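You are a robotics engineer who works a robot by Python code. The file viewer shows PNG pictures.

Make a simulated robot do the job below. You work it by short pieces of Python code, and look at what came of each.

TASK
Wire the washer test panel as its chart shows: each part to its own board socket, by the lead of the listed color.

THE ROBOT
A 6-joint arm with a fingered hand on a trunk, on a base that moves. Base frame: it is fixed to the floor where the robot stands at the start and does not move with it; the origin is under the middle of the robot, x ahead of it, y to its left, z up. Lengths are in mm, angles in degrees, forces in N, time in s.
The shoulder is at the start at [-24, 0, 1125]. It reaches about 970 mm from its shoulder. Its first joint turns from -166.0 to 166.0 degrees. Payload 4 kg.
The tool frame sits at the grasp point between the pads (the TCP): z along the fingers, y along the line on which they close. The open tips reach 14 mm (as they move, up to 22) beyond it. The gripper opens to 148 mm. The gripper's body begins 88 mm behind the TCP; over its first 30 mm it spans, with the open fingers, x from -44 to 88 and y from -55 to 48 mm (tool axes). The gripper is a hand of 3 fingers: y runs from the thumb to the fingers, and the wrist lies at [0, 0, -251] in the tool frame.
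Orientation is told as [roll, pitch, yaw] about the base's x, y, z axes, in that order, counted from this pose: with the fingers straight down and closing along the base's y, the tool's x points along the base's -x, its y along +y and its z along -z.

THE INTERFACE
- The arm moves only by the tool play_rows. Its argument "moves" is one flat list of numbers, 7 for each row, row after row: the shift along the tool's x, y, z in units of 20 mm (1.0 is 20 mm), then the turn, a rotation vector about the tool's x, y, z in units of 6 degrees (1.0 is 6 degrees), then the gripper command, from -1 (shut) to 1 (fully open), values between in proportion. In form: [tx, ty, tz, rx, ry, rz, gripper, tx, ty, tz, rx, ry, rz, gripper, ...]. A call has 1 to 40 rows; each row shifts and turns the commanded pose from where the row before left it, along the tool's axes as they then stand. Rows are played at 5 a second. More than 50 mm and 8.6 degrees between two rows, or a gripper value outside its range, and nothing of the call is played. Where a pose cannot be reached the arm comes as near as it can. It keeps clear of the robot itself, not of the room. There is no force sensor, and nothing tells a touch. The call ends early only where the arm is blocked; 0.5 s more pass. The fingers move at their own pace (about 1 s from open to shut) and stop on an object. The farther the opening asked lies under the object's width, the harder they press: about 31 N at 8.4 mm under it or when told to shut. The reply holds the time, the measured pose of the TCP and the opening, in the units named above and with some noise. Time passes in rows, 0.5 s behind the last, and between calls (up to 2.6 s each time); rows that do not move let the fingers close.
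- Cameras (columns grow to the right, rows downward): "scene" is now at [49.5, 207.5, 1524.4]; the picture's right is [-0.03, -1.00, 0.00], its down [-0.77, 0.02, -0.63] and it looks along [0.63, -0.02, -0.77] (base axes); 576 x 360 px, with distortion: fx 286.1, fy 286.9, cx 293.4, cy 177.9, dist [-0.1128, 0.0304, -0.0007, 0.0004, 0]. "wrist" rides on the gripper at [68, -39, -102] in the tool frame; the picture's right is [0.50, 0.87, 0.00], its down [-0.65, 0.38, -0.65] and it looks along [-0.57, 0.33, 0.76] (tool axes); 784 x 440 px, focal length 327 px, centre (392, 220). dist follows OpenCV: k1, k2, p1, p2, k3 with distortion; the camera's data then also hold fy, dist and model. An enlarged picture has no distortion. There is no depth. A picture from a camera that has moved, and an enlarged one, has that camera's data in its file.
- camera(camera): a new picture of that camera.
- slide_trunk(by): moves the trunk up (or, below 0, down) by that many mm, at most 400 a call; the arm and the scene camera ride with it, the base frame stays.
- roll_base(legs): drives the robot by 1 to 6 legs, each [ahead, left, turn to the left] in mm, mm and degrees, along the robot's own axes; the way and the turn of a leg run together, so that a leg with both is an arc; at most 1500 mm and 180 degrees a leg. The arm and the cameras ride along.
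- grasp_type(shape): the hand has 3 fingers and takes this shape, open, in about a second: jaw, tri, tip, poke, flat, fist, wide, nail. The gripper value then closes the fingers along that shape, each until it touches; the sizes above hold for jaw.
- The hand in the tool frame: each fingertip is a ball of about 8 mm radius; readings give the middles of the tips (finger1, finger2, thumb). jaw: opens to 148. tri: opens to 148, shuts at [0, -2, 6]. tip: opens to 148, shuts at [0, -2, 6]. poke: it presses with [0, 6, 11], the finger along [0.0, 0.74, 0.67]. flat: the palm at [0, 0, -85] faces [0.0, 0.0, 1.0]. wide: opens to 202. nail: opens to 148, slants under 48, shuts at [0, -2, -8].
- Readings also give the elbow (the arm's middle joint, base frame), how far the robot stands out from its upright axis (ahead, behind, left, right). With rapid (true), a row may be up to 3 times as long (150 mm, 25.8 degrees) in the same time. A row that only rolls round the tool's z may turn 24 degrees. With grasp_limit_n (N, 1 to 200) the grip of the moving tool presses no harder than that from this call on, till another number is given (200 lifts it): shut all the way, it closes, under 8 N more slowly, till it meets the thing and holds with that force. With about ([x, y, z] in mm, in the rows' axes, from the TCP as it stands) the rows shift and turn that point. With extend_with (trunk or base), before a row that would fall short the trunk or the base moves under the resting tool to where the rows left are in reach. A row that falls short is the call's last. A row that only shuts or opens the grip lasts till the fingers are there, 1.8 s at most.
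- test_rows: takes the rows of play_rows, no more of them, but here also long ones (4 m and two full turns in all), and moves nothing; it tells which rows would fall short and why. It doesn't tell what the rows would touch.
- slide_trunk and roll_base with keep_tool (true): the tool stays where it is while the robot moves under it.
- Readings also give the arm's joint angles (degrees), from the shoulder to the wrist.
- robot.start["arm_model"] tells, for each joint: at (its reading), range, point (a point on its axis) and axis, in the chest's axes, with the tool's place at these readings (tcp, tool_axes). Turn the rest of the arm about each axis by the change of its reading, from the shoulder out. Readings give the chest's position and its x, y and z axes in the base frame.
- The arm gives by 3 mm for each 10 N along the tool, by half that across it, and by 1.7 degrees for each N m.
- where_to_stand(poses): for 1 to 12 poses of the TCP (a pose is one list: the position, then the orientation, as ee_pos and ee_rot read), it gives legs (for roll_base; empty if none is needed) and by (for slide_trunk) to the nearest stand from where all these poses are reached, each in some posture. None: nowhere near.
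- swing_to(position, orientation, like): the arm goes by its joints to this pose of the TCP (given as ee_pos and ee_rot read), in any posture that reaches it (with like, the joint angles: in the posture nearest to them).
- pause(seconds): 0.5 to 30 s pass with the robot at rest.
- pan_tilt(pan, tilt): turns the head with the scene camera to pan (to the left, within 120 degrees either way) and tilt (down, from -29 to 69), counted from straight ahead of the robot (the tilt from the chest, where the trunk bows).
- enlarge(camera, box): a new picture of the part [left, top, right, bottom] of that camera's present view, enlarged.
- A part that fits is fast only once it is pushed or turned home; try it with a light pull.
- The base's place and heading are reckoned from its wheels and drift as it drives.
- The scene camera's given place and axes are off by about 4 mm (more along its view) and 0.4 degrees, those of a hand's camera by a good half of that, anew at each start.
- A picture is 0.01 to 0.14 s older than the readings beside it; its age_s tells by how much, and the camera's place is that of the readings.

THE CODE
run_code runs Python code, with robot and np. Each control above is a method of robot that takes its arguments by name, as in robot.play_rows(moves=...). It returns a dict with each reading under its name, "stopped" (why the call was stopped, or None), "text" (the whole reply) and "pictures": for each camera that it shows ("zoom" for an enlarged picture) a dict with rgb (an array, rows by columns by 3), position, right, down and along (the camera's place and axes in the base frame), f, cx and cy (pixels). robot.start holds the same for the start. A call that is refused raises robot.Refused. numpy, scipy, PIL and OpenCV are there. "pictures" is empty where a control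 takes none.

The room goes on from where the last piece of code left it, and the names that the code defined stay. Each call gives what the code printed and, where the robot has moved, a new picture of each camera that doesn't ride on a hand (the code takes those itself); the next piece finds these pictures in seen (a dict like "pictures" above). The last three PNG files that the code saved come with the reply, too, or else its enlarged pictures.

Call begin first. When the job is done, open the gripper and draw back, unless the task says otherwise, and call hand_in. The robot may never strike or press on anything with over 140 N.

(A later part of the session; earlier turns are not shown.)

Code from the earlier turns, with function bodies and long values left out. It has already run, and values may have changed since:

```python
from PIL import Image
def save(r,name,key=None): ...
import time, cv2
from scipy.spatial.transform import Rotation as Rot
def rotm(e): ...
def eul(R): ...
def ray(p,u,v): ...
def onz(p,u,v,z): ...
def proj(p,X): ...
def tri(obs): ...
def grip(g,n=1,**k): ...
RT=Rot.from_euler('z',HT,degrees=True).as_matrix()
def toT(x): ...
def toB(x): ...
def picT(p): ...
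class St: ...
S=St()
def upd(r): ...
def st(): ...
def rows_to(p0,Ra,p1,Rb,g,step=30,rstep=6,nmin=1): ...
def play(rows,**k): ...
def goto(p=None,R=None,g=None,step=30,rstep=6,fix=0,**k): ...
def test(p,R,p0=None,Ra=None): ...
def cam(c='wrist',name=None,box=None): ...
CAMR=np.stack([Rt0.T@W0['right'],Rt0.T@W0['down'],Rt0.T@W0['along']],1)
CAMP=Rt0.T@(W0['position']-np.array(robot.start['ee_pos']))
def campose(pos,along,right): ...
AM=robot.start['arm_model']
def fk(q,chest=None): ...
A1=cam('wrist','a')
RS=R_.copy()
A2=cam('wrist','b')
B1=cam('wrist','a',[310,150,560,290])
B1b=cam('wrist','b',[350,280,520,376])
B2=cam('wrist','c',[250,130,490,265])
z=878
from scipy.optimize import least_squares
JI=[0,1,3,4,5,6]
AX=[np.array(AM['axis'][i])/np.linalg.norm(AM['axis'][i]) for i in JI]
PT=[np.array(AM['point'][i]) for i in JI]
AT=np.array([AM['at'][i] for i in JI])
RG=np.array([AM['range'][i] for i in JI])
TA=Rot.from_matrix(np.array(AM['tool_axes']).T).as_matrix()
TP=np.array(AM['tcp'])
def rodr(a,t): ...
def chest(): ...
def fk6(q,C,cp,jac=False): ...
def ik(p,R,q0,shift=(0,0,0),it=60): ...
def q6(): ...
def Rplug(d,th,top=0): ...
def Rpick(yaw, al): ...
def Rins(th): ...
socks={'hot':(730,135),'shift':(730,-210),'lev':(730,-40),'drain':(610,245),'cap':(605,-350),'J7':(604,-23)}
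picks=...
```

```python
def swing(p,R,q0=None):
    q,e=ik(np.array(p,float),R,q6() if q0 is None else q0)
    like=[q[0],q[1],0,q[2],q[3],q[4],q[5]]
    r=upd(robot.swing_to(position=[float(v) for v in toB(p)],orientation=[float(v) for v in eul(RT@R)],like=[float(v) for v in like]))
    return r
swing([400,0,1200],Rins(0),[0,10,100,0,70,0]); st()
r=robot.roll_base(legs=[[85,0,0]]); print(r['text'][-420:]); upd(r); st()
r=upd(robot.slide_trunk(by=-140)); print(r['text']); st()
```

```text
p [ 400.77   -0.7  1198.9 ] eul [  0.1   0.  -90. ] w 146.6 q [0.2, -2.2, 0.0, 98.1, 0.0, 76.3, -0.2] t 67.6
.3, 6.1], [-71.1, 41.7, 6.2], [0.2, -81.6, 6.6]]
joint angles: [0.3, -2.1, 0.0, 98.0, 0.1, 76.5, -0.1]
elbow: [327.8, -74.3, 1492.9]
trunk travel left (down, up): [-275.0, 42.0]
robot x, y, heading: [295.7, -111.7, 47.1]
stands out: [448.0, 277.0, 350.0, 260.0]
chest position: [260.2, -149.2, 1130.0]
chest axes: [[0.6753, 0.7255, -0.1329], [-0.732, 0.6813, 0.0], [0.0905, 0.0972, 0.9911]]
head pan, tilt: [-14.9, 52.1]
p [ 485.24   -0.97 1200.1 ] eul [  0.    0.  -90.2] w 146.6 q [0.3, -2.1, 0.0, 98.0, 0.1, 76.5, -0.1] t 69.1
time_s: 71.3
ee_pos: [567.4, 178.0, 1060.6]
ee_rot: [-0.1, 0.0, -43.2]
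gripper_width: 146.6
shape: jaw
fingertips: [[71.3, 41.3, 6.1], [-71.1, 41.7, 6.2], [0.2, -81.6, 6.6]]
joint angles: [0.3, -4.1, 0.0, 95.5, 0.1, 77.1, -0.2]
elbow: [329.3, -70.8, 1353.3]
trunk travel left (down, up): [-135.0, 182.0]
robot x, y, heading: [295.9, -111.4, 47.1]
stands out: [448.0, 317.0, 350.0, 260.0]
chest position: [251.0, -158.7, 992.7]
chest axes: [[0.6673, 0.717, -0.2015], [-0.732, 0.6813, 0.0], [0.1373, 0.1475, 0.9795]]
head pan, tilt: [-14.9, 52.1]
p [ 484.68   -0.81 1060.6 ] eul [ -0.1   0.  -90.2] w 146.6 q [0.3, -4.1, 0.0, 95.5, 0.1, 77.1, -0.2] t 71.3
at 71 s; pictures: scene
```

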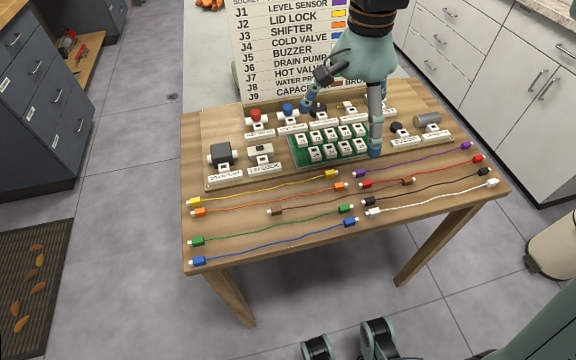

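```python
upd(robot.pan_tilt(pan=-22,tilt=44))
def lookpose(target,dist,R):
    # tool pose with orientation R whose camera looks at target from dist
    a=R@CAMR[:,2]; return np.array(target,float)-a*dist-R@CAMP
views=[]
def shoot(tag):
    upd(robot.pause(seconds=0.5))
    ps=[cam('wrist',None,b) for b in ([0,0,392,220],[392,0,784,220],[0,220,392,440],[392,220,784,440],[196,60,588,280])]
    full=cam('wrist'); views.append((tag,ps,full)); return full
plan=[((650,0,849),300,Rins(0)),((650,-150,849),260,Rins(10)),((640,-290,849),260,Rins(10)),((650,180,849),260,Rins(10)),
      ((660,100,849),240,Rpick(150,-0)),((660,-60,849),250,Rpick(120,0)),((650,-250,849),260,Rpick(120,0)),((660,0,849),280,Rpick(60,0)),((650,170,849),260,Rpick(60,0))]
for t,d,R in plan:
    p=lookpose(t,d,R); q,e=ik(p,R,[0,20,100,0,60,0]); print(p,np.round(q),round(e))
```

```text
[592.33 102.03 974.37] [-12.  17.  80.  -2.  71.  12.] 0
[589.56 -70.65 934.95] [  9.  11.  97.   4.  51. -11.] 0
[ 579.56 -210.65  934.95] [ 26.  16.  90.  11.  55. -31.] 0
[589.56 259.35 934.95] [-30.  21.  83. -13.  58.  35.] 0
[661.04 177.92 929.02] [-18.  33.  59.  -4.  76.  48.] 0
[703.14  12.63 936.57] [-1. 37. 52. -0. 80. 61.] 0
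[ 696.42 -171.71  944.13] [16. 41. 42.  3. 85. 44.] 0
[764.1   -1.06 959.25] [  0.  60.   2.   0. 106. 120.] 27
[741.01 168.95 944.13] [-15.  57.  10.  -3. 101. 134.] 25
at 72 s; pictures: scene
```

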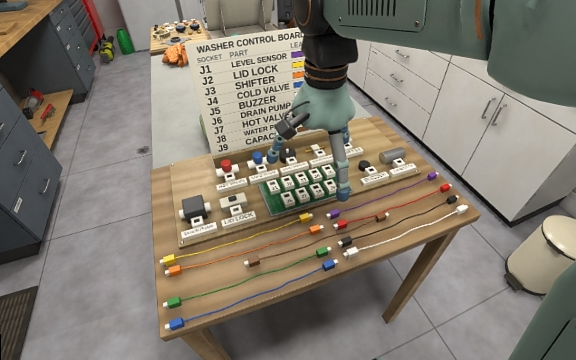

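```python
plan=[([590,100,975],Rins(0)),([590,260,965],Rins(10)),([640,180,965],Rpick(150,0)),([640,0,965],Rpick(120,0)),([630,-170,965],Rpick(120,0)),([580,-230,965],Rins(10)),([590,-70,965],Rins(10)),
      ([560,-20,965],Rpick(240,0)),([560,-200,965],Rpick(240,0)),([540,180,965],Rpick(240,0)),([560,230,965],Rpick(270,0)),([560,-40,965],Rpick(300,0))]
ims=[]
for i,(p,R) in enumerate(plan):
    q,e=ik(np.array(p,float),R,q6()); 
    if e>1 or abs(q[4])<12: print('skip',i,q,e); continue
    r=goto(p,R,g=1,step=40,rstep=8); f=shoot(i); ims.append(cv2.resize(f['rgb'],(392,220),interpolation=cv2.INTER_AREA))
while len(ims)%3: ims.append(ims[0]*0)
Image.fromarray(np.vstack([np.hstack(ims[i:i+3]) for i in range(0,len(ims),3)])).save('a.png'); st()
```

```text
off by [-0.55 -1.2  -1.8 ] 0.14
off by [ 1.07 -1.45  2.  ] 0.14
off by [ 0.67  0.9  -2.  ] 0.14
off by [-0.96  1.38 -1.5 ] 0.3
off by [-1.53 -0.46 -1.8 ] 0.17
off by [ 2.   -1.19  0.3 ] 0.51
p [558.18 -39.74 964.5 ] eul [ 0.4  0.1 30.1] w 146.6 q [5.3, 10.4, 0.0, 91.6, 1.5, 66.6, -125.9] t 97.5
at 97 s; pictures: scene, a.png
```

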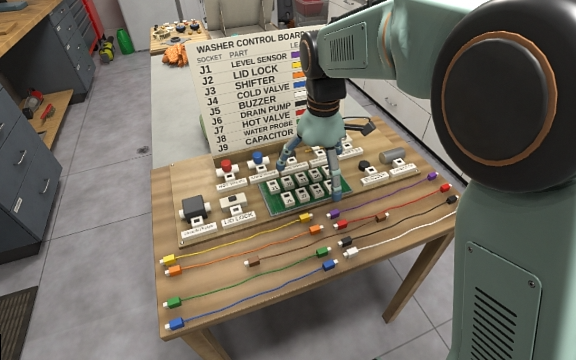

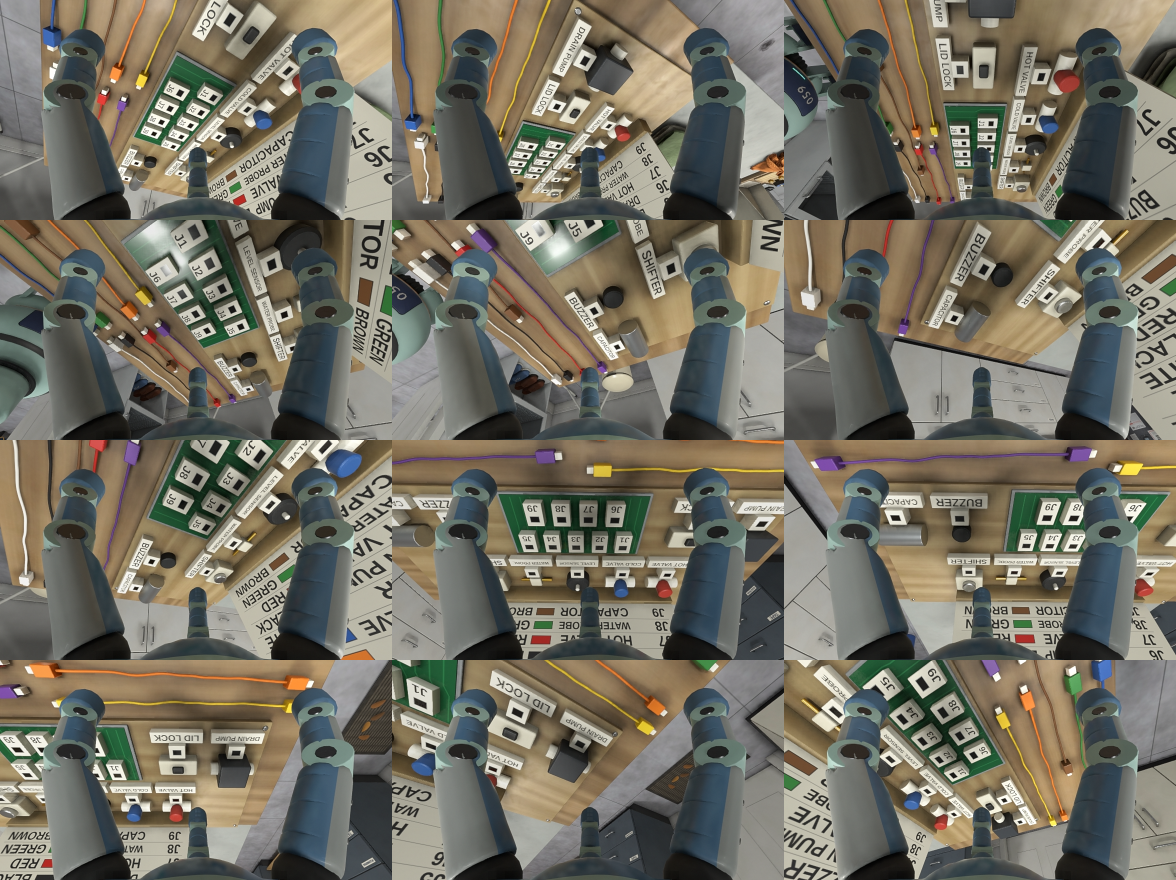

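```python
def rectify(p,c,half=(15,15),res=0.1,z=None):
    # top-down patch: rows = -x (far up), cols = -y
    nx=int(2*half[0]/res); ny=int(2*half[1]/res)
    xs=c[0]+half[0]-(np.arange(nx)+.5)*res; ys=c[1]+half[1]-(np.arange(ny)+.5)*res
    X=np.stack(np.broadcast_arrays(xs[:,None],ys[None,:],np.array(c[2],float)),-1)
    uv=proj(p,X).astype(np.float32)-0.5
    im=cv2.remap(p['rgb'],uv[...,0],uv[...,1],cv2.INTER_CUBIC)
    h,w=p['rgb'].shape[:2]; ok=(uv[...,0]>=0)&(uv[...,0]<w-1)&(uv[...,1]>=0)&(uv[...,1]<h-1)&(((X-p['position'])@p['along'])>0)
    return im,ok,xs,ys
def findhole(p,c,tol=6):
    im,ok,xs,ys=rectify(p,c,(14,16),0.1)
    if not ok[40:-40,40:-40].all(): return None
    g=im.astype(float).mean(2); hi=np.percentile(g[40:-40,40:-40],85); lo=np.percentile(g[40:-40,40:-40],8)
    if hi-lo<50: return None
    m=(g<lo+0.35*(hi-lo)).astype(np.uint8)
    n,lab,stt,cen=cv2.connectedComponentsWithStats(m)
    best=None
    for i in range(1,n):
        x,y,w,h,a=stt[i]
        if 115<w<145 and 75<h<110 and a>0.88*w*h:
            P=np.array([c[0]+14-(cen[i][1]+.5)*.1,c[1]+16-(cen[i][0]+.5)*.1,c[2]])
            if np.linalg.norm(P-c)<tol: best=(P,w*.1,h*.1,a*.01)
    return best
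H0={'J1':(356,189),'J2':(397,190),'J3':(437,190),'J4':(478,191),'J5':(520,191),'J6':(375,245),'J7':(416,245),'J8':(457,246),'J9':(498,246),'hot':(255,118),'cold':(346,119),'level':(438,120),'water':(530,121),'lid':(243,240),'cap':(731,246)}
H={k:onz(A2,*v,849) for k,v in H0.items()}
H['shift']=onz(A1,584,43,849); H['buzz']=onz(A1,586,146,849); H['drain']=onz(views[1][2],2*(582-392),2*61,849)
def collect(H):
    obs=[]
    for vi,(tag,ps,full) in enumerate(views):
        for k,c in H.items():
            for p in ps[::-1]:
                o,d=p['position'],c-p['position']
                if np.linalg.norm(d)>380: break
                b=findhole(p,c,7)
                if b is not None:
                    obs.append((vi,k,p,proj(p,b[0]),b)); break
    return obs
obs=collect(H); print(len(obs))
for k in H:
    o=[(p,*uv) for vi,kk,p,uv,b in obs if kk==k]
    print(k,H[k],len(o),tri(o) if len(o)>1 else None)
print(np.mean([b[1:] for *_,b in obs],0))
```

```text
82
J1 [659.7   36.76 849.  ] 6 (array([659.91,  39.73, 852.12]), [1.5, 2.5, 0.1, 0.5, 2.2, 3.0])
J2 [658.65  -3.5  849.  ] 6 (array([658.82,  -1.59, 853.04]), [1.2, 2.5, 2.9, 1.0, 1.3, 3.4])
J3 [658.58 -42.73 849.  ] 6 (array([657.39, -41.01, 854.07]), [1.9, 2.4, 1.1, 1.1, 0.3, 2.9])
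J4 [657.53 -82.9  849.  ] 6 (array([656.92, -80.48, 854.  ]), [1.8, 2.3, 1.0, 1.0, 0.4, 2.9])
J5 [ 657.47 -123.99  849.  ] 4 (array([ 656.39, -120.22,  854.97]), [1.4, 0.3, 1.6, 0.3])
J6 [604.7   18.16 849.  ] 4 (array([605.68,  19.9 , 852.74]), [1.1, 2.5, 0.5, 3.1])
J7 [604.66 -22.06 849.  ] 5 (array([604.93, -20.55, 853.2 ]), [1.3, 2.6, 2.9, 1.3, 3.2])
J8 [603.65 -62.24 849.  ] 5 (array([603.75, -59.96, 853.83]), [1.9, 2.6, 1.0, 0.5, 2.8])
J9 [ 603.61 -102.37  849.  ] 6 (array([603.4 , -99.6 , 853.97]), [1.7, 2.3, 1.0, 1.0, 0.3, 3.0])
hot [729.74 136.13 849.  ] 4 (array([730.26, 137.47, 852.82]), [0.9, 1.3, 1.0, 0.8])
cold [728.52  46.53 849.  ] 6 (array([728.54,  48.94, 852.35]), [1.5, 2.2, 0.4, 0.6, 2.2, 2.8])
level [727.29 -43.82 849.  ] 5 (array([725.32, -41.79, 854.14]), [1.9, 2.5, 1.2, 0.9, 2.7])
water [ 726.07 -133.92  849.  ] 5 (array([ 723.44, -130.63,  854.83]), [1.8, 0.8, 1.1, 0.7, 2.6])
lid [609.73 147.99 849.  ] 5 (array([610.53, 149.72, 852.  ]), [2.0, 2.7, 0.3, 2.9, 3.1])
cap [ 603.41 -329.52  849.  ] 3 (array([ 603.68, -322.87,  855.69]), [0.7, 1.1, 1.6])
shift [ 724.7  -224.36  849.  ] 4 (array([ 723.1 , -221.38,  855.01]), [1.3, 1.7, 1.4, 1.7])
buzz [ 604.78 -226.67  849.  ] 1 None
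drain [612.04 237.63 849.  ] 1 None
[ 13.14   9.47 119.39]
at 97 s; pictures: none, as the robot has not moved
```

```python
for vi in (0,3,7,11):
    p=views[vi][2]; print(p['tR'].T@(p['position']-p['tp']), (p['tR'].T@np.stack([p['right'],p['down'],p['along']],1)).ravel()*100)
def corr(p,x):
    # x: camera-frame translation (3) and rotation (3, deg)
    q=dict(p); C=np.stack([p['right'],p['down'],p['along']],1)
    q['position']=p['position']+C@x[:3]; C2=C@Rot.from_rotvec(x[3:6],degrees=True).as_matrix()
    q['right'],q['down'],q['along']=C2.T; return q
keys=list(H)
def ba(obs,perview=0.0):
    nv=len(views)
    def res(x):
        Hs=x[6:6+54].reshape(18,3); out=[]
        for vi,k,p,uv,b in obs:
            q=corr(p,x[:6])
            if perview: q['position']=q['position']+x[60+3*vi:63+3*vi]
            X=Hs[keys.index(k)]; out+=list((proj(q,X)-uv)/p['f']*np.linalg.norm(X-q['position']))
        out+=list(x[:3]*0.05)+list(x[3:6]*0.3)+list((Hs[:,2]-Hs[:,2].mean())*0.1)
        if perview: out+=list(x[60:]*perview)
        return np.array(out)
    x0=np.r_[np.zeros(6),np.array([H[k] for k in keys]).ravel(),np.zeros(3*nv if perview else 0)]
    s=least_squares(res,x0,loss='soft_l1',f_scale=0.5); return s.x,res(s.x)[:2*len(obs)]
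x,rs=ba(obs); print(x[:6],rs.std())
x,rs=ba(obs,0.3); print(x[:6],rs.std()); print(x[60:].reshape(-1,3))
for k,v in zip(keys,x[6:60].reshape(18,3)): print(k,v)
```

```text
[  67.74  -38.76 -100.2 ] [ 49.83 -65.67 -56.61  86.7   37.82  32.43   0.1  -65.24  75.78]
[  66.86  -38.97 -100.68] [ 49.94 -65.38 -56.85  86.64  37.84  32.57   0.22 -65.51  75.54]
[  69.6   -38.63 -101.14] [ 49.94 -65.54 -56.66  86.64  37.85  32.57   0.1  -65.36  75.69]
[  69.09  -39.29 -100.46] [ 50.08 -65.47 -56.63  86.56  37.85  32.78  -0.02 -65.42  75.62]
[-0.73 -1.12 -1.55  0.03 -0.31  0.07] 0.5167161473269063
[-1.86 -1.19 -1.6   0.05 -0.05  0.09] 0.04590358034102562
[[-0.1   0.06  0.59]
 [ 0.   -0.    0.  ]
 [-1.17 -0.49 -0.1 ]
 [ 0.73  0.2  -0.63]
 [ 0.16 -0.4   0.2 ]
 [-0.23  0.6   0.03]
 [ 0.15 -0.31  0.41]
 [ 0.19  0.31 -0.15]
 [-0.46 -0.62 -0.64]
 [ 0.31  1.19 -0.57]
 [-0.08 -0.7   0.02]
 [ 0.34  0.28  0.86]]
J1 [658.68  38.07 851.38]
J2 [658.05  -1.98 851.39]
J3 [657.37 -41.95 851.5 ]
J4 [656.77 -81.96 851.45]
J5 [ 656.2  -121.95  851.49]
J6 [604.35  18.86 851.47]
J7 [603.74 -21.15 851.42]
J8 [603.12 -61.18 851.4 ]
J9 [ 602.53 -101.19  851.43]
hot [729.21 137.03 851.37]
cold [727.82  47.04 851.4 ]
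level [726.35 -42.98 851.49]
water [ 724.96 -132.94  851.55]
lid [609.26 148.91 851.43]
cap [ 602.07 -325.71  851.79]
shift [ 723.41 -222.8   851.68]
buzz [ 603.58 -231.11  851.48]
drain [612.25 241.25 851.48]
at 97 s; pictures: none, as the robot has not moved
```

```python
XC=x[:6].copy(); HOLE={k:v.copy() for k,v in zip(keys,x[6:60].reshape(18,3))}
for vi,(tag,ps,full) in enumerate(views):
    q=corr(full,XC); true=q['position']+x[60+3*vi:63+3*vi]
    print(vi,full['tR'].T@(true-full['tp']),true-(full['tp']+full['tR']@np.array([68,-39,-102])), x[60+3*vi:63+3*vi])
for i in range(5):
    upd(robot.pause(seconds=0.5)); p=cam('wrist'); print(S.p,eul(S.R),p['position'],p['along']*100,S.r['robot x, y, heading'])
for i in range(3):
    play([[0,0,0,0,0,0,1]]); print(S.p)
```

```text
0 [  68.56  -41.44 -101.23] [-2.44  0.56 -0.78] [-0.1   0.06  0.59]
1 [  66.11  -41.44 -103.21] [-2.61 -1.9   0.77] [ 0. -0.  0.]
2 [  68.65  -41.67 -100.32] [-1.99  1.89 -1.68] [-1.17 -0.49 -0.1 ]
3 [  68.35  -41.37 -100.49] [-0.88  2.23 -1.51] [ 0.73  0.2  -0.63]
4 [  68.53  -40.94 -102.32] [-0.52  1.94  0.32] [ 0.16 -0.4   0.2 ]
5 [  67.91  -42.21 -101.77] [-3.12 -0.07 -0.79] [-0.23  0.6   0.03]
6 [  68.36  -43.38 -101.81] [-4.28  0.36 -0.93] [ 0.15 -0.31  0.41]
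7 [  70.35  -40.85 -101.43] [-2.97 -0.43 -0.56] [ 0.19  0.31 -0.15]
8 [  68.27  -42.69 -101.13] [-2.07 -3.06 -0.88] [-0.46 -0.62 -0.64]
9 [  70.4   -43.   -101.25] [-4.08 -2.26 -0.76] [ 0.31  1.19 -0.57]
10 [  70.52  -40.8  -101.86] [-2.52 -1.8  -0.13] [-0.08 -0.7   0.02]
11 [  69.41  -41.8  -101.75] [ 0.19 -3.13 -0.27] [0.34 0.28 0.86]
[558.11 -39.67 964.6 ] [ 0.4  0.1 30.1] [ 518.62 -108.76 1064.9 ] [ 32.2   57.13 -75.49] [295.9, -111.4, 47.1]
[558.11 -39.67 964.6 ] [ 0.4  0.1 30.1] [ 518.62 -108.76 1064.9 ] [ 32.2   57.13 -75.5 ] [295.9, -111.4, 47.1]
[558.11 -39.67 964.6 ] [ 0.4  0.1 30.1] [ 518.62 -108.76 1064.9 ] [ 32.2   57.13 -75.49] [295.9, -111.4, 47.1]
[558.11 -39.67 964.6 ] [ 0.4  0.1 30.1] [ 518.62 -108.76 1064.9 ] [ 32.2   57.13 -75.5 ] [295.9, -111.4, 47.1]
[558.11 -39.67 964.6 ] [ 0.4  0.1 30.1] [ 518.62 -108.76 1064.9 ] [ 32.2   57.13 -75.49] [295.9, -111.4, 47.1]
[558.11 -39.67 964.6 ]
[558.11 -39.67 964.6 ]
[558.11 -39.67 964.6 ]
at 101 s; pictures: scene
```

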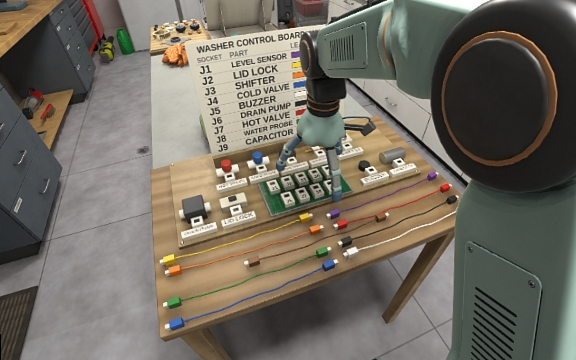

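```python
S.cp=S.p.copy(); S.cR=S.R.copy(); S.log=[]
def goto(p=None,R=None,g=None,step=30,rstep=6,nmin=1,quiet=False,**k):
    p=S.cp.copy() if p is None else np.array(p,float); R=S.cR.copy() if R is None else R
    if g is not None: S.g=g
    r=play(rows_to(S.cp,S.cR,p,R,S.g,step,rstep,nmin),**k)
    if r.get('stopped') or 'out of reach' in r['text']:
        print('SHORT',r['text'][r['text'].find('elbow'):][:400]); S.cp=S.p.copy(); S.cR=S.R.copy(); raise RuntimeError('stopped')
    S.cp=p; S.cR=R
    d=S.p-p; a=Rot.from_matrix(S.R@R.T).as_rotvec(degrees=True); S.log.append((d,a))
    if not quiet and (np.linalg.norm(d)>2.5 or np.linalg.norm(a)>0.8): print('dev',d,a)
    return r
def camc(name=None,box=None):
    p=corr(cam('wrist',name,box),XC); p['cp']=S.cp.copy(); p['cR']=S.cR.copy(); return p
def boxat(p,X,w=131):
    u,v=proj(p,X); h=w*440/784
    l=int(np.clip(u-w/2,0,784-w)); t=int(np.clip(v-h/2,0,440-h)); return [l,t,l+w,int(round(t+h))]
def zoomat(X,w=131,name=None):
    f=camc(); return camc(name,boxat(f,X,w))
def locate(ps,keys_=None,verbose=True):
    # shift of the camera position that fits the seen sockets
    ob=[]
    for k,c in HOLE.items():
        for p in ps:
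            if np.linalg.norm(c-p['position'])>330: continue
            b=findhole(p,c,4)
            if b is not None: ob.append((k,p,proj(p,b[0]))); break
    if not ob: return None
    def res(x):
        out=[]
        for k,p,uv in ob:
            q=shiftcam(p,x); out+=list((proj(q,HOLE[k])-uv)/p['f']*np.linalg.norm(HOLE[k]-p['position'])/0.06)
        return np.r_[out,x[:3]/0.7,x[3:]/0.12]
    s=least_squares(res,np.zeros(6),loss='soft_l1')
    if verbose: print('locate',[o[0] for o in ob],s.x,round(float(np.std(s.fun[:-6])*0.06),3))
    return s.x
def shiftcam(p,x):
    q=dict(p); q['position']=p['position']+x[:3]; Rr=Rot.from_rotvec(x[3:],degrees=True).as_matrix()
    for k in ('right','down','along'): q[k]=Rr@p[k]
    return q
def quad(): return [camc(None,b) for b in ([196,60,588,280],[0,0,392,220],[392,0,784,220],[0,220,392,440],[392,220,784,440])]
PP=np.array([523,-77,826.])
V=[]
for nm,R,d in (('a',Rpick(240,0),220),('b',Rpick(150,0),220),('c',Rpick(90,40),200)):
    p=lookpose(PP,d,R); print(p); p[2]=max(p[2],900)
    goto(p,R,step=40,rstep=8); upd(robot.pause(seconds=0.5))
    xs=locate(quad()); z=zoomat(PP,131,nm); V.append(shiftcam(z,xs) if xs is not None else z)
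    print(S.log[-1], S.cR.T@(V[-1]['position']-S.cp))
```

```text
[458.17 -75.96 890.9 ]
locate ['J2', 'J3', 'J5', 'J6', 'J7', 'J9'] [ 0.42  0.6  -0.47  0.1   0.05  0.05] 0.027
(array([ 0.18, -0.12, -0.9 ]), array([-0.05, -0.09, -0.4 ])) [  69.05  -42.08 -101.27]
[524.04 -12.17 890.9 ]
locate ['J1', 'J6', 'J7', 'J8', 'J9', 'level'] [ 0.36 -1.29 -0.44 -0.07  0.01 -0.04] 0.031
(array([ 0.3 ,  0.22, -0.7 ]), array([-0.5 , -0.06, -0.2 ])) [  69.37  -42.11 -100.77]
[568.32 -89.86 880.19]
locate ['J8'] [ 0.73 -2.27 -0.46 -0.08 -0.05 -0.  ] 0.003
(array([ 0.03, -0.96,  1.3 ]), array([-0.2, -0.4, -0. ])) [  68.8   -41.61 -104.93]
at 110 s; pictures: scene, a.png, b.png, c.png
```

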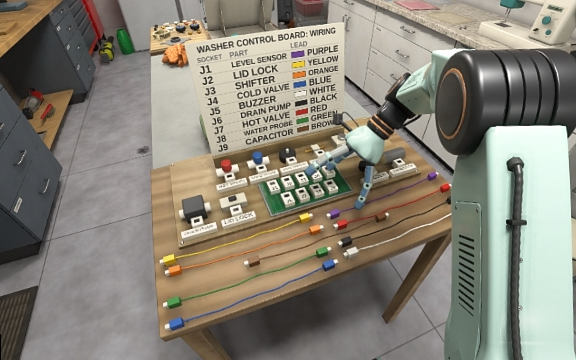

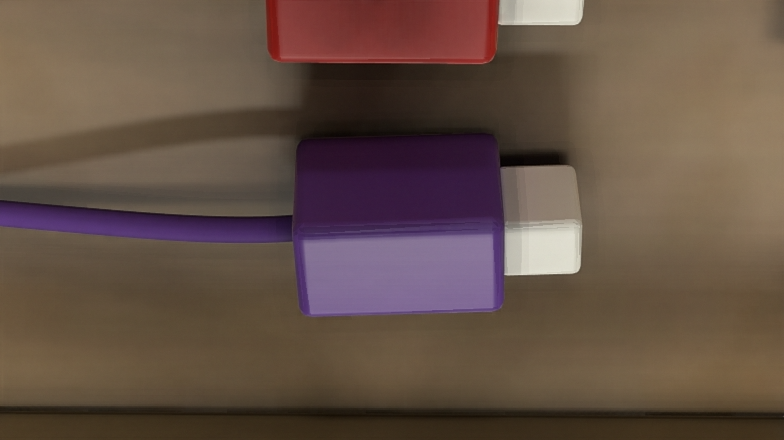

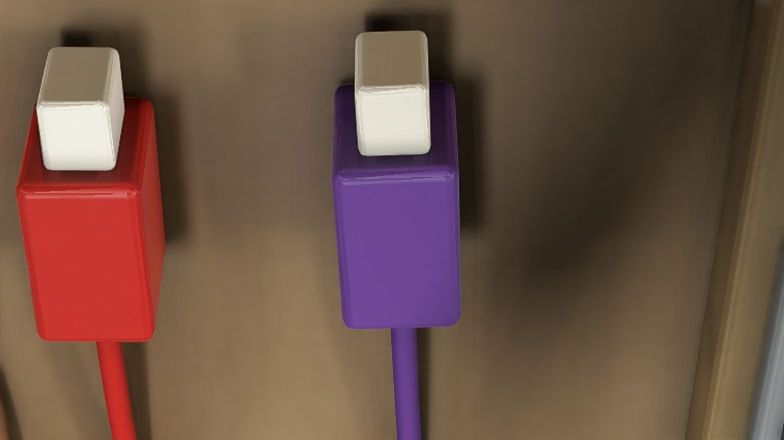

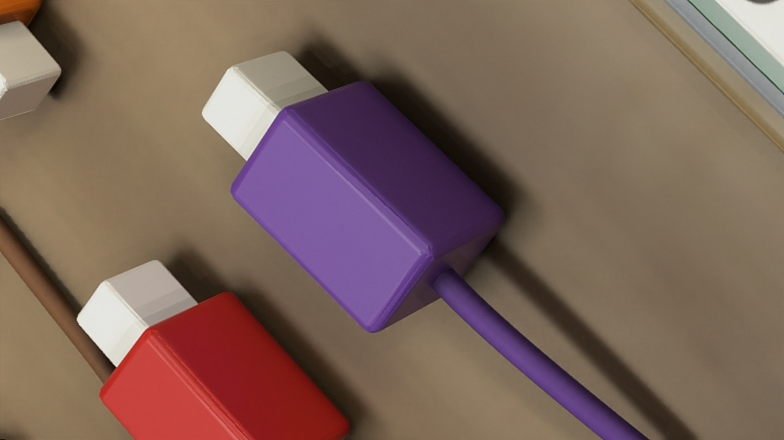

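```python
goto(S.cp+[-60,0,60])
from scipy.ndimage import map_coordinates, gaussian_filter
# plug frame: origin at the centre of the body's front face, a = tongue direction, b = thin axis, c = tall axis
DIM=dict(L=22,W=13,H=17,l=9,w=8,h=11,r=0.8,rt=0.8)
def boxes(D): return [(np.array([-D['L']/2,0,0]),np.array([D['L'],D['W'],D['H']])/2,D['r']),(np.array([D['l']/2-1,0,0]),np.array([D['l']+2,D['w'],D['h']])/2,D['rt'])]
def hitbox(o,P,c,h):
    d=P-o; 
    with np.errstate(divide='ignore',invalid='ignore'):
        t1=(c-h-o)/d; t2=(c+h-o)/d
    tn=np.minimum(t1,t2).max(-1); tf=np.maximum(t1,t2).min(-1); return (tn<tf)&(tn<1)&(tf>0)
def silsamples(p,t,R,D,sp=0.8):
    o=R.T@(p['position']-t); out=[]
    bs=boxes(D)
    for bi,(c,h,r) in enumerate(bs):
        for ax in range(3):
            i,j=[k for k in range(3) if k!=ax]
            for si in (-1,1):
                for sj in (-1,1):
                    vi=si*(o[i]-c[i])>h[i]; vj=sj*(o[j]-c[j])>h[j]
                    if vi==vj: continue
                    n=int(2*(h[ax]-r-.4)/sp)
                    for s in np.linspace(-1,1,n):
                        u=np.zeros(3); u[ax]=s*(h[ax]-r-.4)/(h[ax]-r); u[i]=si; u[j]=sj
                        P=c+u*(h-r)
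                        if bi==1 and P[0]<0.5: continue
                        e=np.zeros(3); e[ax]=1; nn=np.cross(P-o,e); nn/=np.linalg.norm(nn)
                        if nn[i]*si+nn[j]*sj<0: nn=-nn
                        Q=P+nn*r; oc,oh,_=bs[1-bi]
                        if hitbox(o,Q[None],oc,oh)[0]: continue
                        out.append((bi,*u,*nn))
    return np.array(out)
def silpts(sm,t,R,D):
    bs=boxes(D); bi=sm[:,0].astype(int); c=np.array([b[0] for b in bs])[bi]; h=np.array([b[1] for b in bs])[bi]; r=np.array([b[2] for b in bs])[bi][:,None]
    return (c+sm[:,1:4]*(h-r)+sm[:,4:7]*r)@R.T+t
def fingermask(p,uv):
    return np.zeros(len(uv),bool)
def findedges(p,t,R,D,rng):
    sm=silsamples(p,t,R,D); P=silpts(sm,t,R,D); uv=proj(p,P); n=proj(p,P+sm[:,4:7]@R.T*0.5)-uv; sc=np.linalg.norm(n,axis=1)*2; n/=np.linalg.norm(n,axis=1)[:,None]
    if 'sm' not in p: p['sm']=gaussian_filter(np.sqrt(p['rgb'].astype(float))*16,(1,1,0))
    K=int(rng*sc.mean())+1; s=np.arange(-K-1,K+2,1.0); tg=np.stack([-n[:,1],n[:,0]],1)
    prof=0
    for o in (-2,0,2):
        xy=uv[:,None]+n[:,None]*s[None,:,None]+tg[:,None]*o-0.5
        prof=prof+np.stack([map_coordinates(p['sm'][...,c],[xy[...,1],xy[...,0]],order=1,mode='nearest') for c in range(3)],-1)/3
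    d=(prof[:,2:]-prof[:,:-2])/2; dm=d.mean(-1,keepdims=True); G=np.sqrt((dm[...,0])**2+3*((d-dm)**2).sum(-1)); s=s[1:-1]
    h,w=p['rgb'].shape[:2]; inside=(uv[:,0]>3)&(uv[:,0]<w-3)&(uv[:,1]>3)&(uv[:,1]<h-3)
    Wt=np.minimum(G,12+0.2*G)*np.exp(-0.5*(s/(0.8*K))**2); Wt[:,0]=Wt[:,-1]=0
    pk=(G>=np.roll(G,1,1))&(G>=np.roll(G,-1,1)); k=(Wt*pk).argmax(1); k=np.clip(k,1,len(s)-2); ii=np.arange(len(k))
    a,b,c=G[ii,k-1],G[ii,k],G[ii,k+1]; off=np.clip((a-c)/(2*(a-2*b+c)-1e-9),-1,1)
    ok=inside&(b>2.0)&~fingermask(p,P)
    return sm[ok],(uv+n*(s[k]+off)[:,None])[ok],n[ok],sc[ok],np.minimum(b[ok],10)/10
def fitplug(ps,t,R,D=None,rngs=(2,1.2,0.7,0.4,0.3),free=(),flat=None,camfree=False):
    D=dict(D or DIM); ps=list(ps)
    for rng in rngs:
        E=[findedges(p,t,R,D,rng) for p in ps]
        def un(x):
            D2=dict(D); 
            for i,k in enumerate(free): D2[k]=D[k]+x[6+i]
            return t+x[:3],Rot.from_rotvec(x[3:6],degrees=True).as_matrix()@R,D2
        nf=6+len(free)
        def res(x):
            t2,R2,D2=un(x); out=[]
            for vi,(p,(sm,e,n,sc,w)) in enumerate(zip(ps,E)):
                dt=x[nf+3*vi:nf+3*vi+3] if camfree else 0
                out.append(((proj(p,silpts(sm,t2-dt,R2,D2))-e)*n).sum(1)/sc*np.sqrt(w))
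            pr=[x[:3]*0.02,x[3:6]*0.005]
            if camfree: pr.append(x[nf:]*0.2)
            if flat is not None: pr.append([(t2[2]-flat)*0.3,R2[2,0]*10,R2[2,1]*R2[2,2]*10])
            return np.concatenate(out+pr)
        s=least_squares(res,np.zeros(nf+(3*len(ps) if camfree else 0)),loss='cauchy',f_scale=max(0.06,rng*0.2))
        t,R,D=un(s.x)
        if camfree: ps=[shiftcam(p,np.r_[s.x[nf+3*vi:nf+3*vi+3],0,0,0]) for vi,p in enumerate(ps)]
    n=sum(len(e[0]) for e in E); inl=int((np.abs(s.fun[:n])<0.1).sum()); tot=sum(len(silsamples(p,t,R,D)) for p in ps)
    return dict(t=t,R=R,D=D,inl=inl,tot=tot,ps=ps)
def overlay(p,t,R,D=None,im=None,col=(0,255,255)):
    D=D or DIM; im=p['rgb'].copy() if im is None else im
    for u,v in proj(p,silpts(silsamples(p,t,R,D),t,R,D)): cv2.circle(im,(int(round((u-.5)*8)),int(round((v-.5)*8))),10,col,-1,cv2.LINE_AA,3)
    return im
def Rflat(yaw): return Rot.from_euler('z',yaw,degrees=True).as_matrix()
print(tri([(V[0],503,310),(V[1],456,180),(V[2],285,108)]),tri([(V[0],303,315),(V[1],460,326),(V[2],430,250)]))
print(tri([(V[0],501,225),(V[1],336,180),(V[2],231,190)]),tri([(V[0],297,232),(V[1],345,327),(V[2],372,332)]))
print(tri([(V[0],495,134),(V[1],335,86)]))
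```

```text
(array([529.64, -64.04, 834.76]), [0.6, 0.5, 0.3]) (array([530.45, -86.76, 834.45]), [0.2, 0.2, 0.2])
(array([516.72, -64.48, 834.47]), [0.2, 0.4, 0.3]) (array([517.41, -87.23, 834.27]), [0.2, 0.3, 0.2])
(array([516.21, -64.15, 818.1 ]), [0.1, 0.1])
at 111 s; pictures: scene
```

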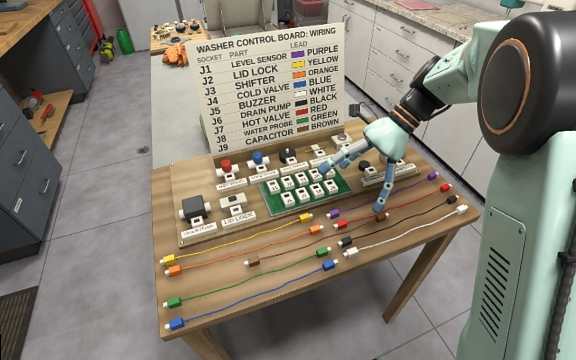

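```python
DIM=dict(L=23.5,W=14,H=17.5,l=9,w=8,h=11.5,r=1.0,rt=0.8)
F=fitplug(V,np.array([523.1,-64,826.2]),Rflat(92),free=('L','W','H','l','w','h'),camfree=True,rngs=(1.5,1,0.7,0.5,0.3,0.3))
print(F['t'],Rot.from_matrix(F['R']).as_euler('xyz',degrees=True),F['D'],F['inl'],F['tot'])
def tile(ims,name,nc=2,sc=1.0):
    ims=[cv2.resize(i,None,fx=sc,fy=sc,interpolation=cv2.INTER_AREA) if sc!=1 else i for i in ims]
    h=max(i.shape[0] for i in ims); w=max(i.shape[1] for i in ims)
    ims=[np.pad(i,((0,h-i.shape[0]),(0,w-i.shape[1]),(0,0))) for i in ims]
    while len(ims)%nc: ims.append(ims[0]*0)
    Image.fromarray(np.vstack([np.hstack(ims[i:i+nc]) for i in range(0,len(ims),nc)])).save(name+'.png')
tile([overlay(p,F['t'],F['R'],F['D'])[:,190:600] for p in F['ps']],'a',3)
```

```text
[523.22 -63.61 826.17] [-0.25  0.12 91.99] {'L': np.float64(23.814904812449665), 'W': np.float64(13.91073082634863), 'H': np.float64(17.459350269297044), 'l': np.float64(9.05259885398519), 'w': np.float64(8.066238612999058), 'h': np.float64(11.355905309619581), 'r': 1.0, 'rt': 0.8} 406 432
at 111 s; pictures: a.png
```

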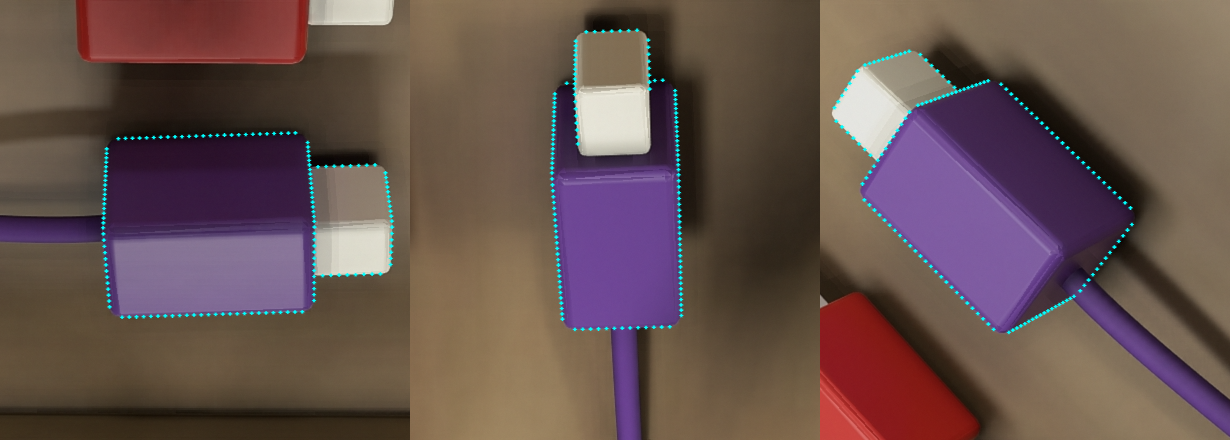

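```python
DIM=dict(L=23.9,W=13.9,H=17.5,l=9.05,w=8.05,h=11.35,r=1.0,rt=0.8); ZT=817.4; ZP=ZT+8.75
PL=dict(t=F['t'],R=F['R'])
def pickpose(t,yaw,al,back=17.5,hgt=10.7):
    R=Rpick(yaw,al); f=Rflat(yaw)[:,0]
    P=np.array([t[0],t[1],ZT+hgt])-f*back
    return P-R@np.array([0,8.7,5.5]),R
def drawtips(p,im=None):
    im=p['rgb'].copy() if im is None else im
    for tp in p['tips']:
        X=p['position']+p['cR']@(tp-CT); u,v=proj(p,X); rr=8*p['f']/((X-p['position'])@p['along'])
        cv2.circle(im,(int(u),int(v)),int(rr),(255,255,0),1,cv2.LINE_AA)
    return im
CT=np.array([69,-41.8,-101.3])
pp,Rp=pickpose(PL['t'],92,48); print(pp)
goto(g=-0.62); goto(pp+[0,0,45],Rp); upd(robot.pause(seconds=0.5)); st(); print(S.tips)
z=camc(None,[262,110,522,256]); f=camc()
tile([drawtips(z),drawtips(f)],'a',1)
def scz(X,w=96,name=None):
    f=cam('scene'); u,v=proj(f,X); h=w*360/576
    l=int(np.clip(u-w/2,0,576-w)); t=int(np.clip(v-h/2,0,360-h)); return cam('scene',name,[l,t,l+w,int(round(t+h))])
scz(S.cp,110,'b');
```

```text
[523.77 -79.37 838.25]
p [525.22 -79.91 882.2 ] eul [ -47.7    0.2 -178.1] w 28.3 q [30.3, 28.5, 0.0, 93.3, 44.4, 83.3, 36.8] t 115.0
[[ 19.3  11.1   5.8]
 [-19.3  11.3   6.4]
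 [  0.4 -21.7   6.1]]
at 115 s; pictures: scene, a.png, b.png
```

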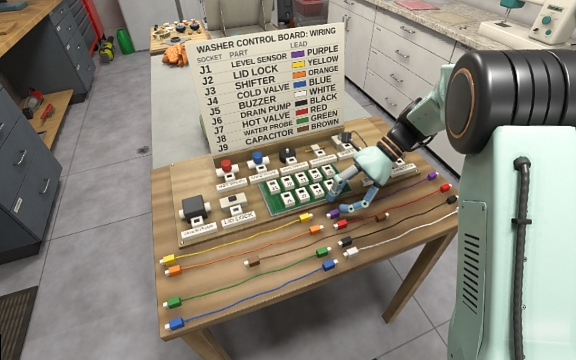

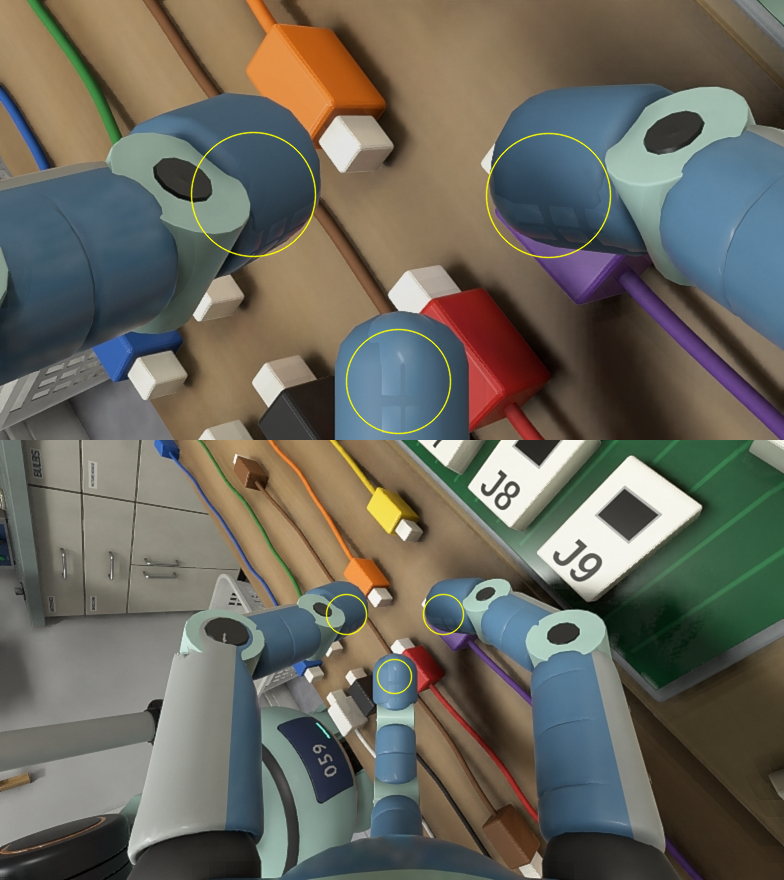

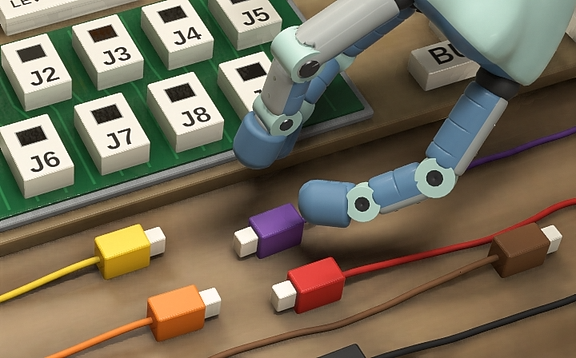

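```python
pp,Rp=pickpose(PL['t'],92,48,hgt=20); goto(pp,Rp,step=10); 
z=camc(None,[262,110,522,256]); 
def relfit(z,t,R,**k):
    F=fitplug([z],t,R,**k); return F
xs=locate(quad())
for h in (17,15.5,14,13):
    pp,Rp=pickpose(PL['t'],92,48,hgt=h); goto(pp,Rp,step=5); print(h,S.log[-1],S.tips.ravel())
z2=camc(None,[262,110,522,256]); xs=locate(quad())
tile([overlay(z2,PL['t'],PL['R'],im=drawtips(z2)),scz(S.cp,96)['rgb']],'a',2)
```

```text
17 (array([1.29, 0.81, 1.55]), array([-0.39, -0.31, -0.1 ])) [ 18.4   9.5   5.4 -19.3  11.3   6.4   0.4 -21.7   6.1]
15.5 (array([-0.8 , -0.18,  0.25]), array([-0.39, -0.31, -0.1 ])) [ 17.7  10.1   5.6 -19.3  11.3   6.4   0.4 -21.7   6.1]
14 (array([-0.67,  1.44,  1.85]), array([-0.39, -0.41, -0.1 ])) [ 16.9   9.3   3.8 -19.3  11.3   6.4   0.4 -21.7   6.1]
dev [-0.61  1.37  2.75] [-0.38 -0.51 -0.1 ]
13 (array([-0.61,  1.37,  2.75]), array([-0.38, -0.51, -0.1 ])) [ 17.8  10.6   5.8 -19.3  11.3   6.4   0.4 -21.7   6.1]
at 118 s; pictures: scene, a.png
```

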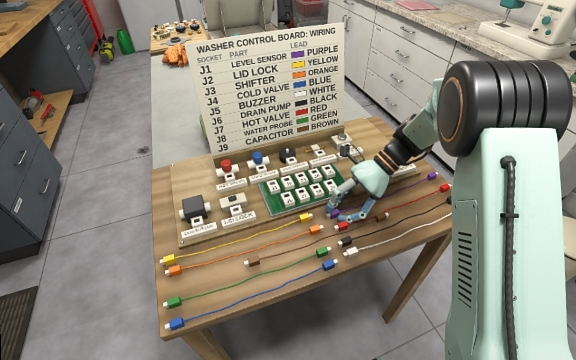

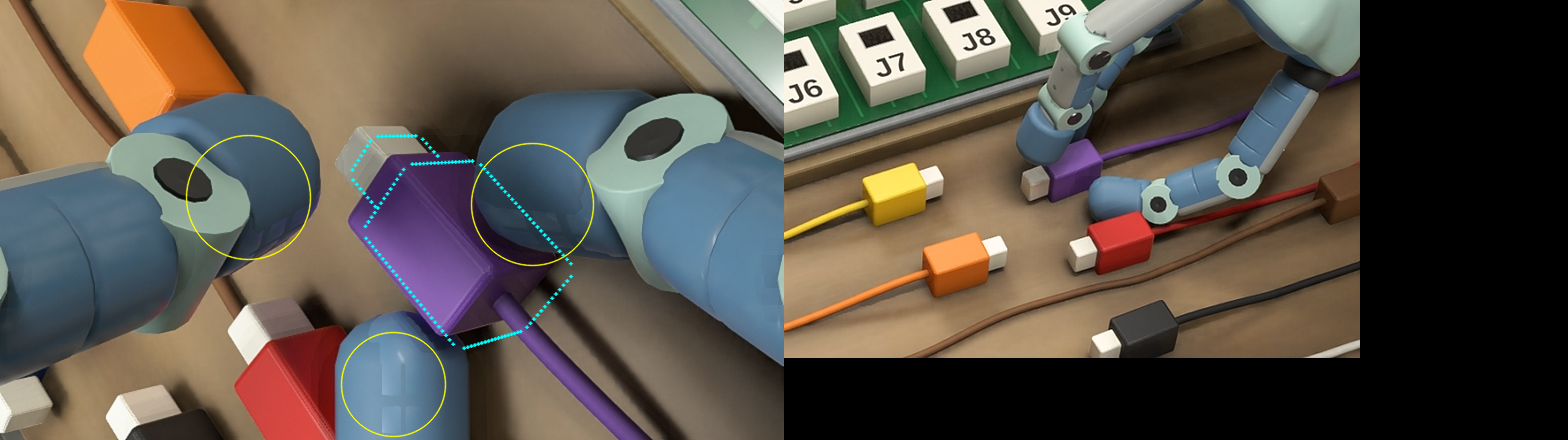

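```python
f=camc()
def toolcam(p):
    # the picture's camera in the tool frame (fixed mount), keeping this picture's intrinsics
    q=dict(p); q.pop('sm',None); q['position']=CT.copy(); q['right'],q['down'],q['along']=CR.T; return q
CR=np.mean([v[2]['tR'].T@np.stack([corr(v[2],XC)[k] for k in ('right','down','along')],1) for v in views],0); CR=Rot.from_matrix(CR).as_matrix(); print(CR)
t0=S.cR.T@(PL['t']-S.cp); R0_=S.cR.T@PL['R']
zt=toolcam(z2)
best=max((fitplug([zt],t0+d,R0_) for d in (np.zeros(3),np.array([-1.5,-1.5,0]),np.array([0,-2,-1.]))),key=lambda F:F['inl'])
print(t0,best['t'],best['inl'],best['tot'],S.cR@(best['t']-t0),Rot.from_matrix(best['R']@R0_.T).as_rotvec(degrees=True))
goto(S.cp+[0,0,5]); print(S.log[-1],S.tips.ravel())
tile([f['rgb'],overlay(zt,best['t'],best['R'])],'a',2)
```

```text
[[ 0.5  -0.66 -0.57]
 [ 0.87  0.38  0.33]
 [-0.   -0.65  0.76]]
[ 0.    0.13 21.33] [-4.91  0.57 27.13] 48 143 [-5.05  3.84 -4.21] [-2.28 -2.59  1.08]
(array([-1.32,  1.25,  1.25]), array([-0.49, -0.22, -0.  ])) [ 17.3  13.1   6.  -19.3  11.3   6.4   0.4 -21.7   6.1]
at 119 s; pictures: scene, a.png
```

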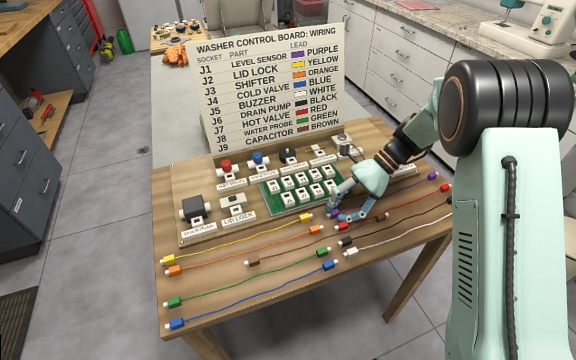

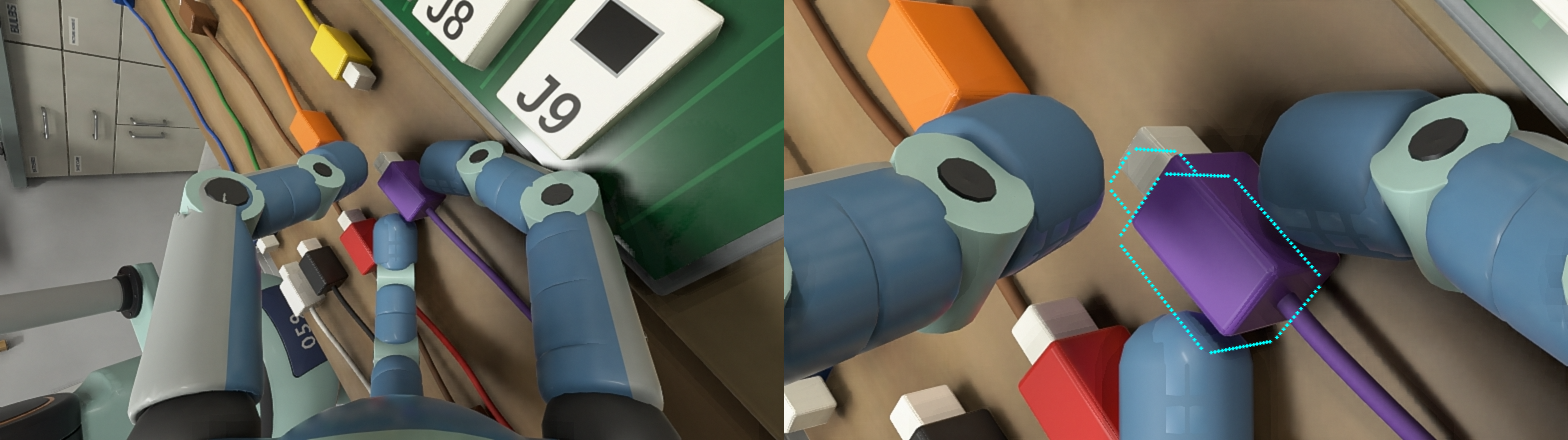

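```python
goto(S.cp+[0,0,50]); 
FD=[np.array([np.cos(a),np.sin(a),0]) for a in np.radians([30,150,270])]
ims=[]
for g in (-0.62,-0.8,0.2):
    goto(g=g); ft=toolcam(camc()); im=ft['rgb']
    gray=im.astype(float).mean(2); m=((gray<60)&(im.max(2).astype(int)-im.min(2)<14)).astype(np.uint8); m=cv2.morphologyEx(m,cv2.MORPH_OPEN,np.ones((5,5),np.uint8))
    n,lab,stt,cen=cv2.connectedComponentsWithStats(m); print(g,S.w,S.tips[2])
    for i in range(1,n):
        if 80<stt[i][4]<1300 and cen[i][0]<380 and 80<cen[i][1]<215:
            o,d=ray(ft,*(cen[i]+.5)); X=o+d*(10-o[0])/d[0]; print('  ',cen[i],stt[i][2:],X,'discdia',stt[i][2]/327*((X-o)@ft['along']))
    ims.append(im)
goto(g=-0.62)
tile(ims[:2],'a',2)
```

```text
-0.62 27.8 [  0.4 -21.7   6.1]
   [246.97 133.07] [ 13  18 184] [ 10.   -56.91 -11.79] discdia 3.825780639197884
   [322.1  169.26] [ 17  13 167] [ 10.   -33.11 -12.7 ] discdia 5.3706154766753
   [ 56.24 179.35] [ 16   8 110] [ 10.   -77.87 -51.73] discdia 2.8948307870115055
   [227.33 190.59] [ 42  27 827] [ 10.   -52.9  -37.91] discdia 9.98897531282463
-0.8 15.6 [  0.5 -15.5   5.6]
   [246.67 132.38] [ 13  17 166] [ 10.   -57.09 -11.52] discdia 3.8316142009163294
   [337.96 175.25] [ 15  10 107] [ 10.   -27.75 -12.04] discdia 4.842040633988822
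   [ 55.95 178.92] [15  7 98] [ 10.   -77.96 -51.65] discdia 2.7150952906269956
   [248.04 195.25] [ 39  27 744] [ 10.   -48.4  -36.74] discdia 9.555633832777463
0.2 87.7 [ -0.1 -52.    6.4]
   [247.   139.53] [ 21  14 226] [ 10.   -55.89 -14.86] discdia 6.0524747939608945
   [144.35 182.71] [  56   30 1258] [ 10.   -67.04 -44.91] discdia 11.620864483598323
   [ 55.76 179.12] [ 15   8 103] [ 10.   -77.95 -51.71] discdia 2.7132152743228266
at 124 s; pictures: scene, a.png
```

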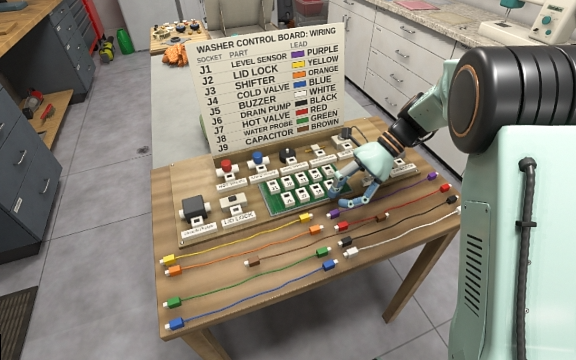

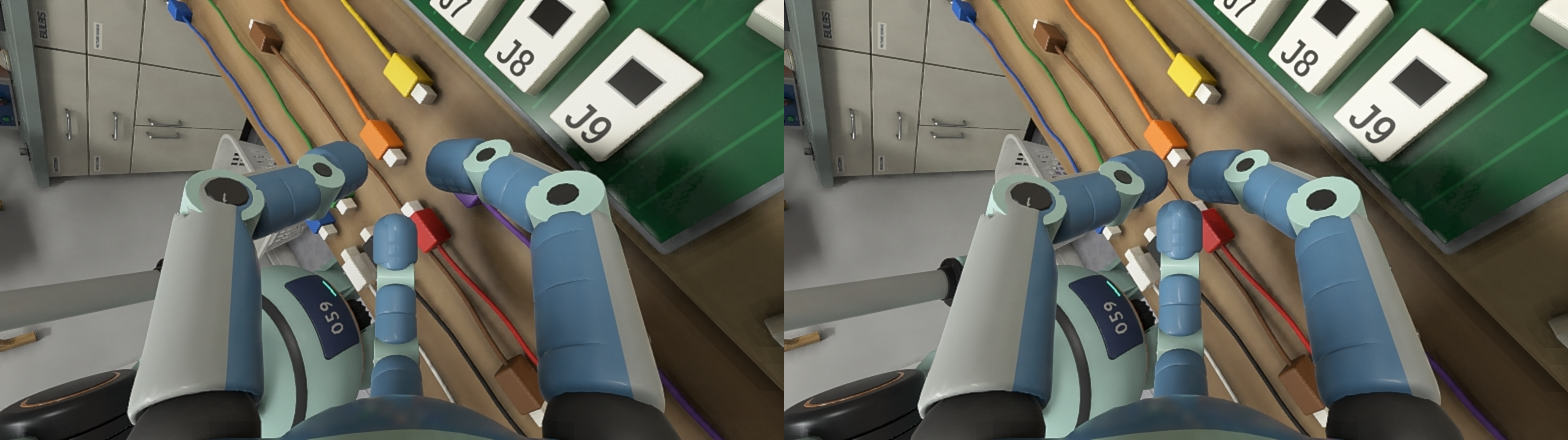

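```python
def handcaps(tips,nail=False):
    caps=[]
    for d,tp in zip(FD,tips):
        r=tp@d; side=tp-d*r; side[2]=0; dz=np.array([0,0,1.]); z0=tp[2]-5.8
        c=d*(r+2.3)+dz*(7.3+z0)+side; a=d*(r+12)+dz*(-12.3+z0)+side; k=d*(min(r*0.72+37.3,r*0.45+43.5))+dz*(-37.5+z0*.5-max(0,r-22)*0.24); b=d*39+dz*-88
        caps+=[(c,a,10.3),(a,k,10.3),(k,b,11.8)]
    return caps
def handspheres(tips):
    P=[]
    for a,b,r in handcaps(tips):
        n=int(np.linalg.norm(b-a)/5)+2
        P+=[np.r_[a+(b-a)*s,r] for s in np.linspace(0,1,n)]
    return np.array(P)
def handmask(p,tips,grow=0.8):
    # p: camera in the tool frame
    m=np.zeros(p['rgb'].shape[:2],np.uint8)
    for s in handspheres(tips):
        d=(s[:3]-p['position'])@p['along']
        if d<40: continue
        u,v=proj(p,s[:3]); cv2.circle(m,(int(u),int(v)),int((s[3]+grow)*p['f']/d),1,-1)
    return m
zt=toolcam(camc(None,[262,110,522,256])); m=handmask(zt,S.tips,0); im=zt['rgb'].copy(); im[cv2.morphologyEx(m,cv2.MORPH_GRADIENT,np.ones((2,2)))>0]=(255,255,0)
VC=[shiftcam(corr(v[2],XC),np.r_[x[60+3*i:63+3*i],0,0,0]) for i,v in enumerate(views)]
tile([im,VC[7]['rgb'],VC[0]['rgb'],VC[6]['rgb']],'a',2)
```

```text
at 124 s; pictures: a.png
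```

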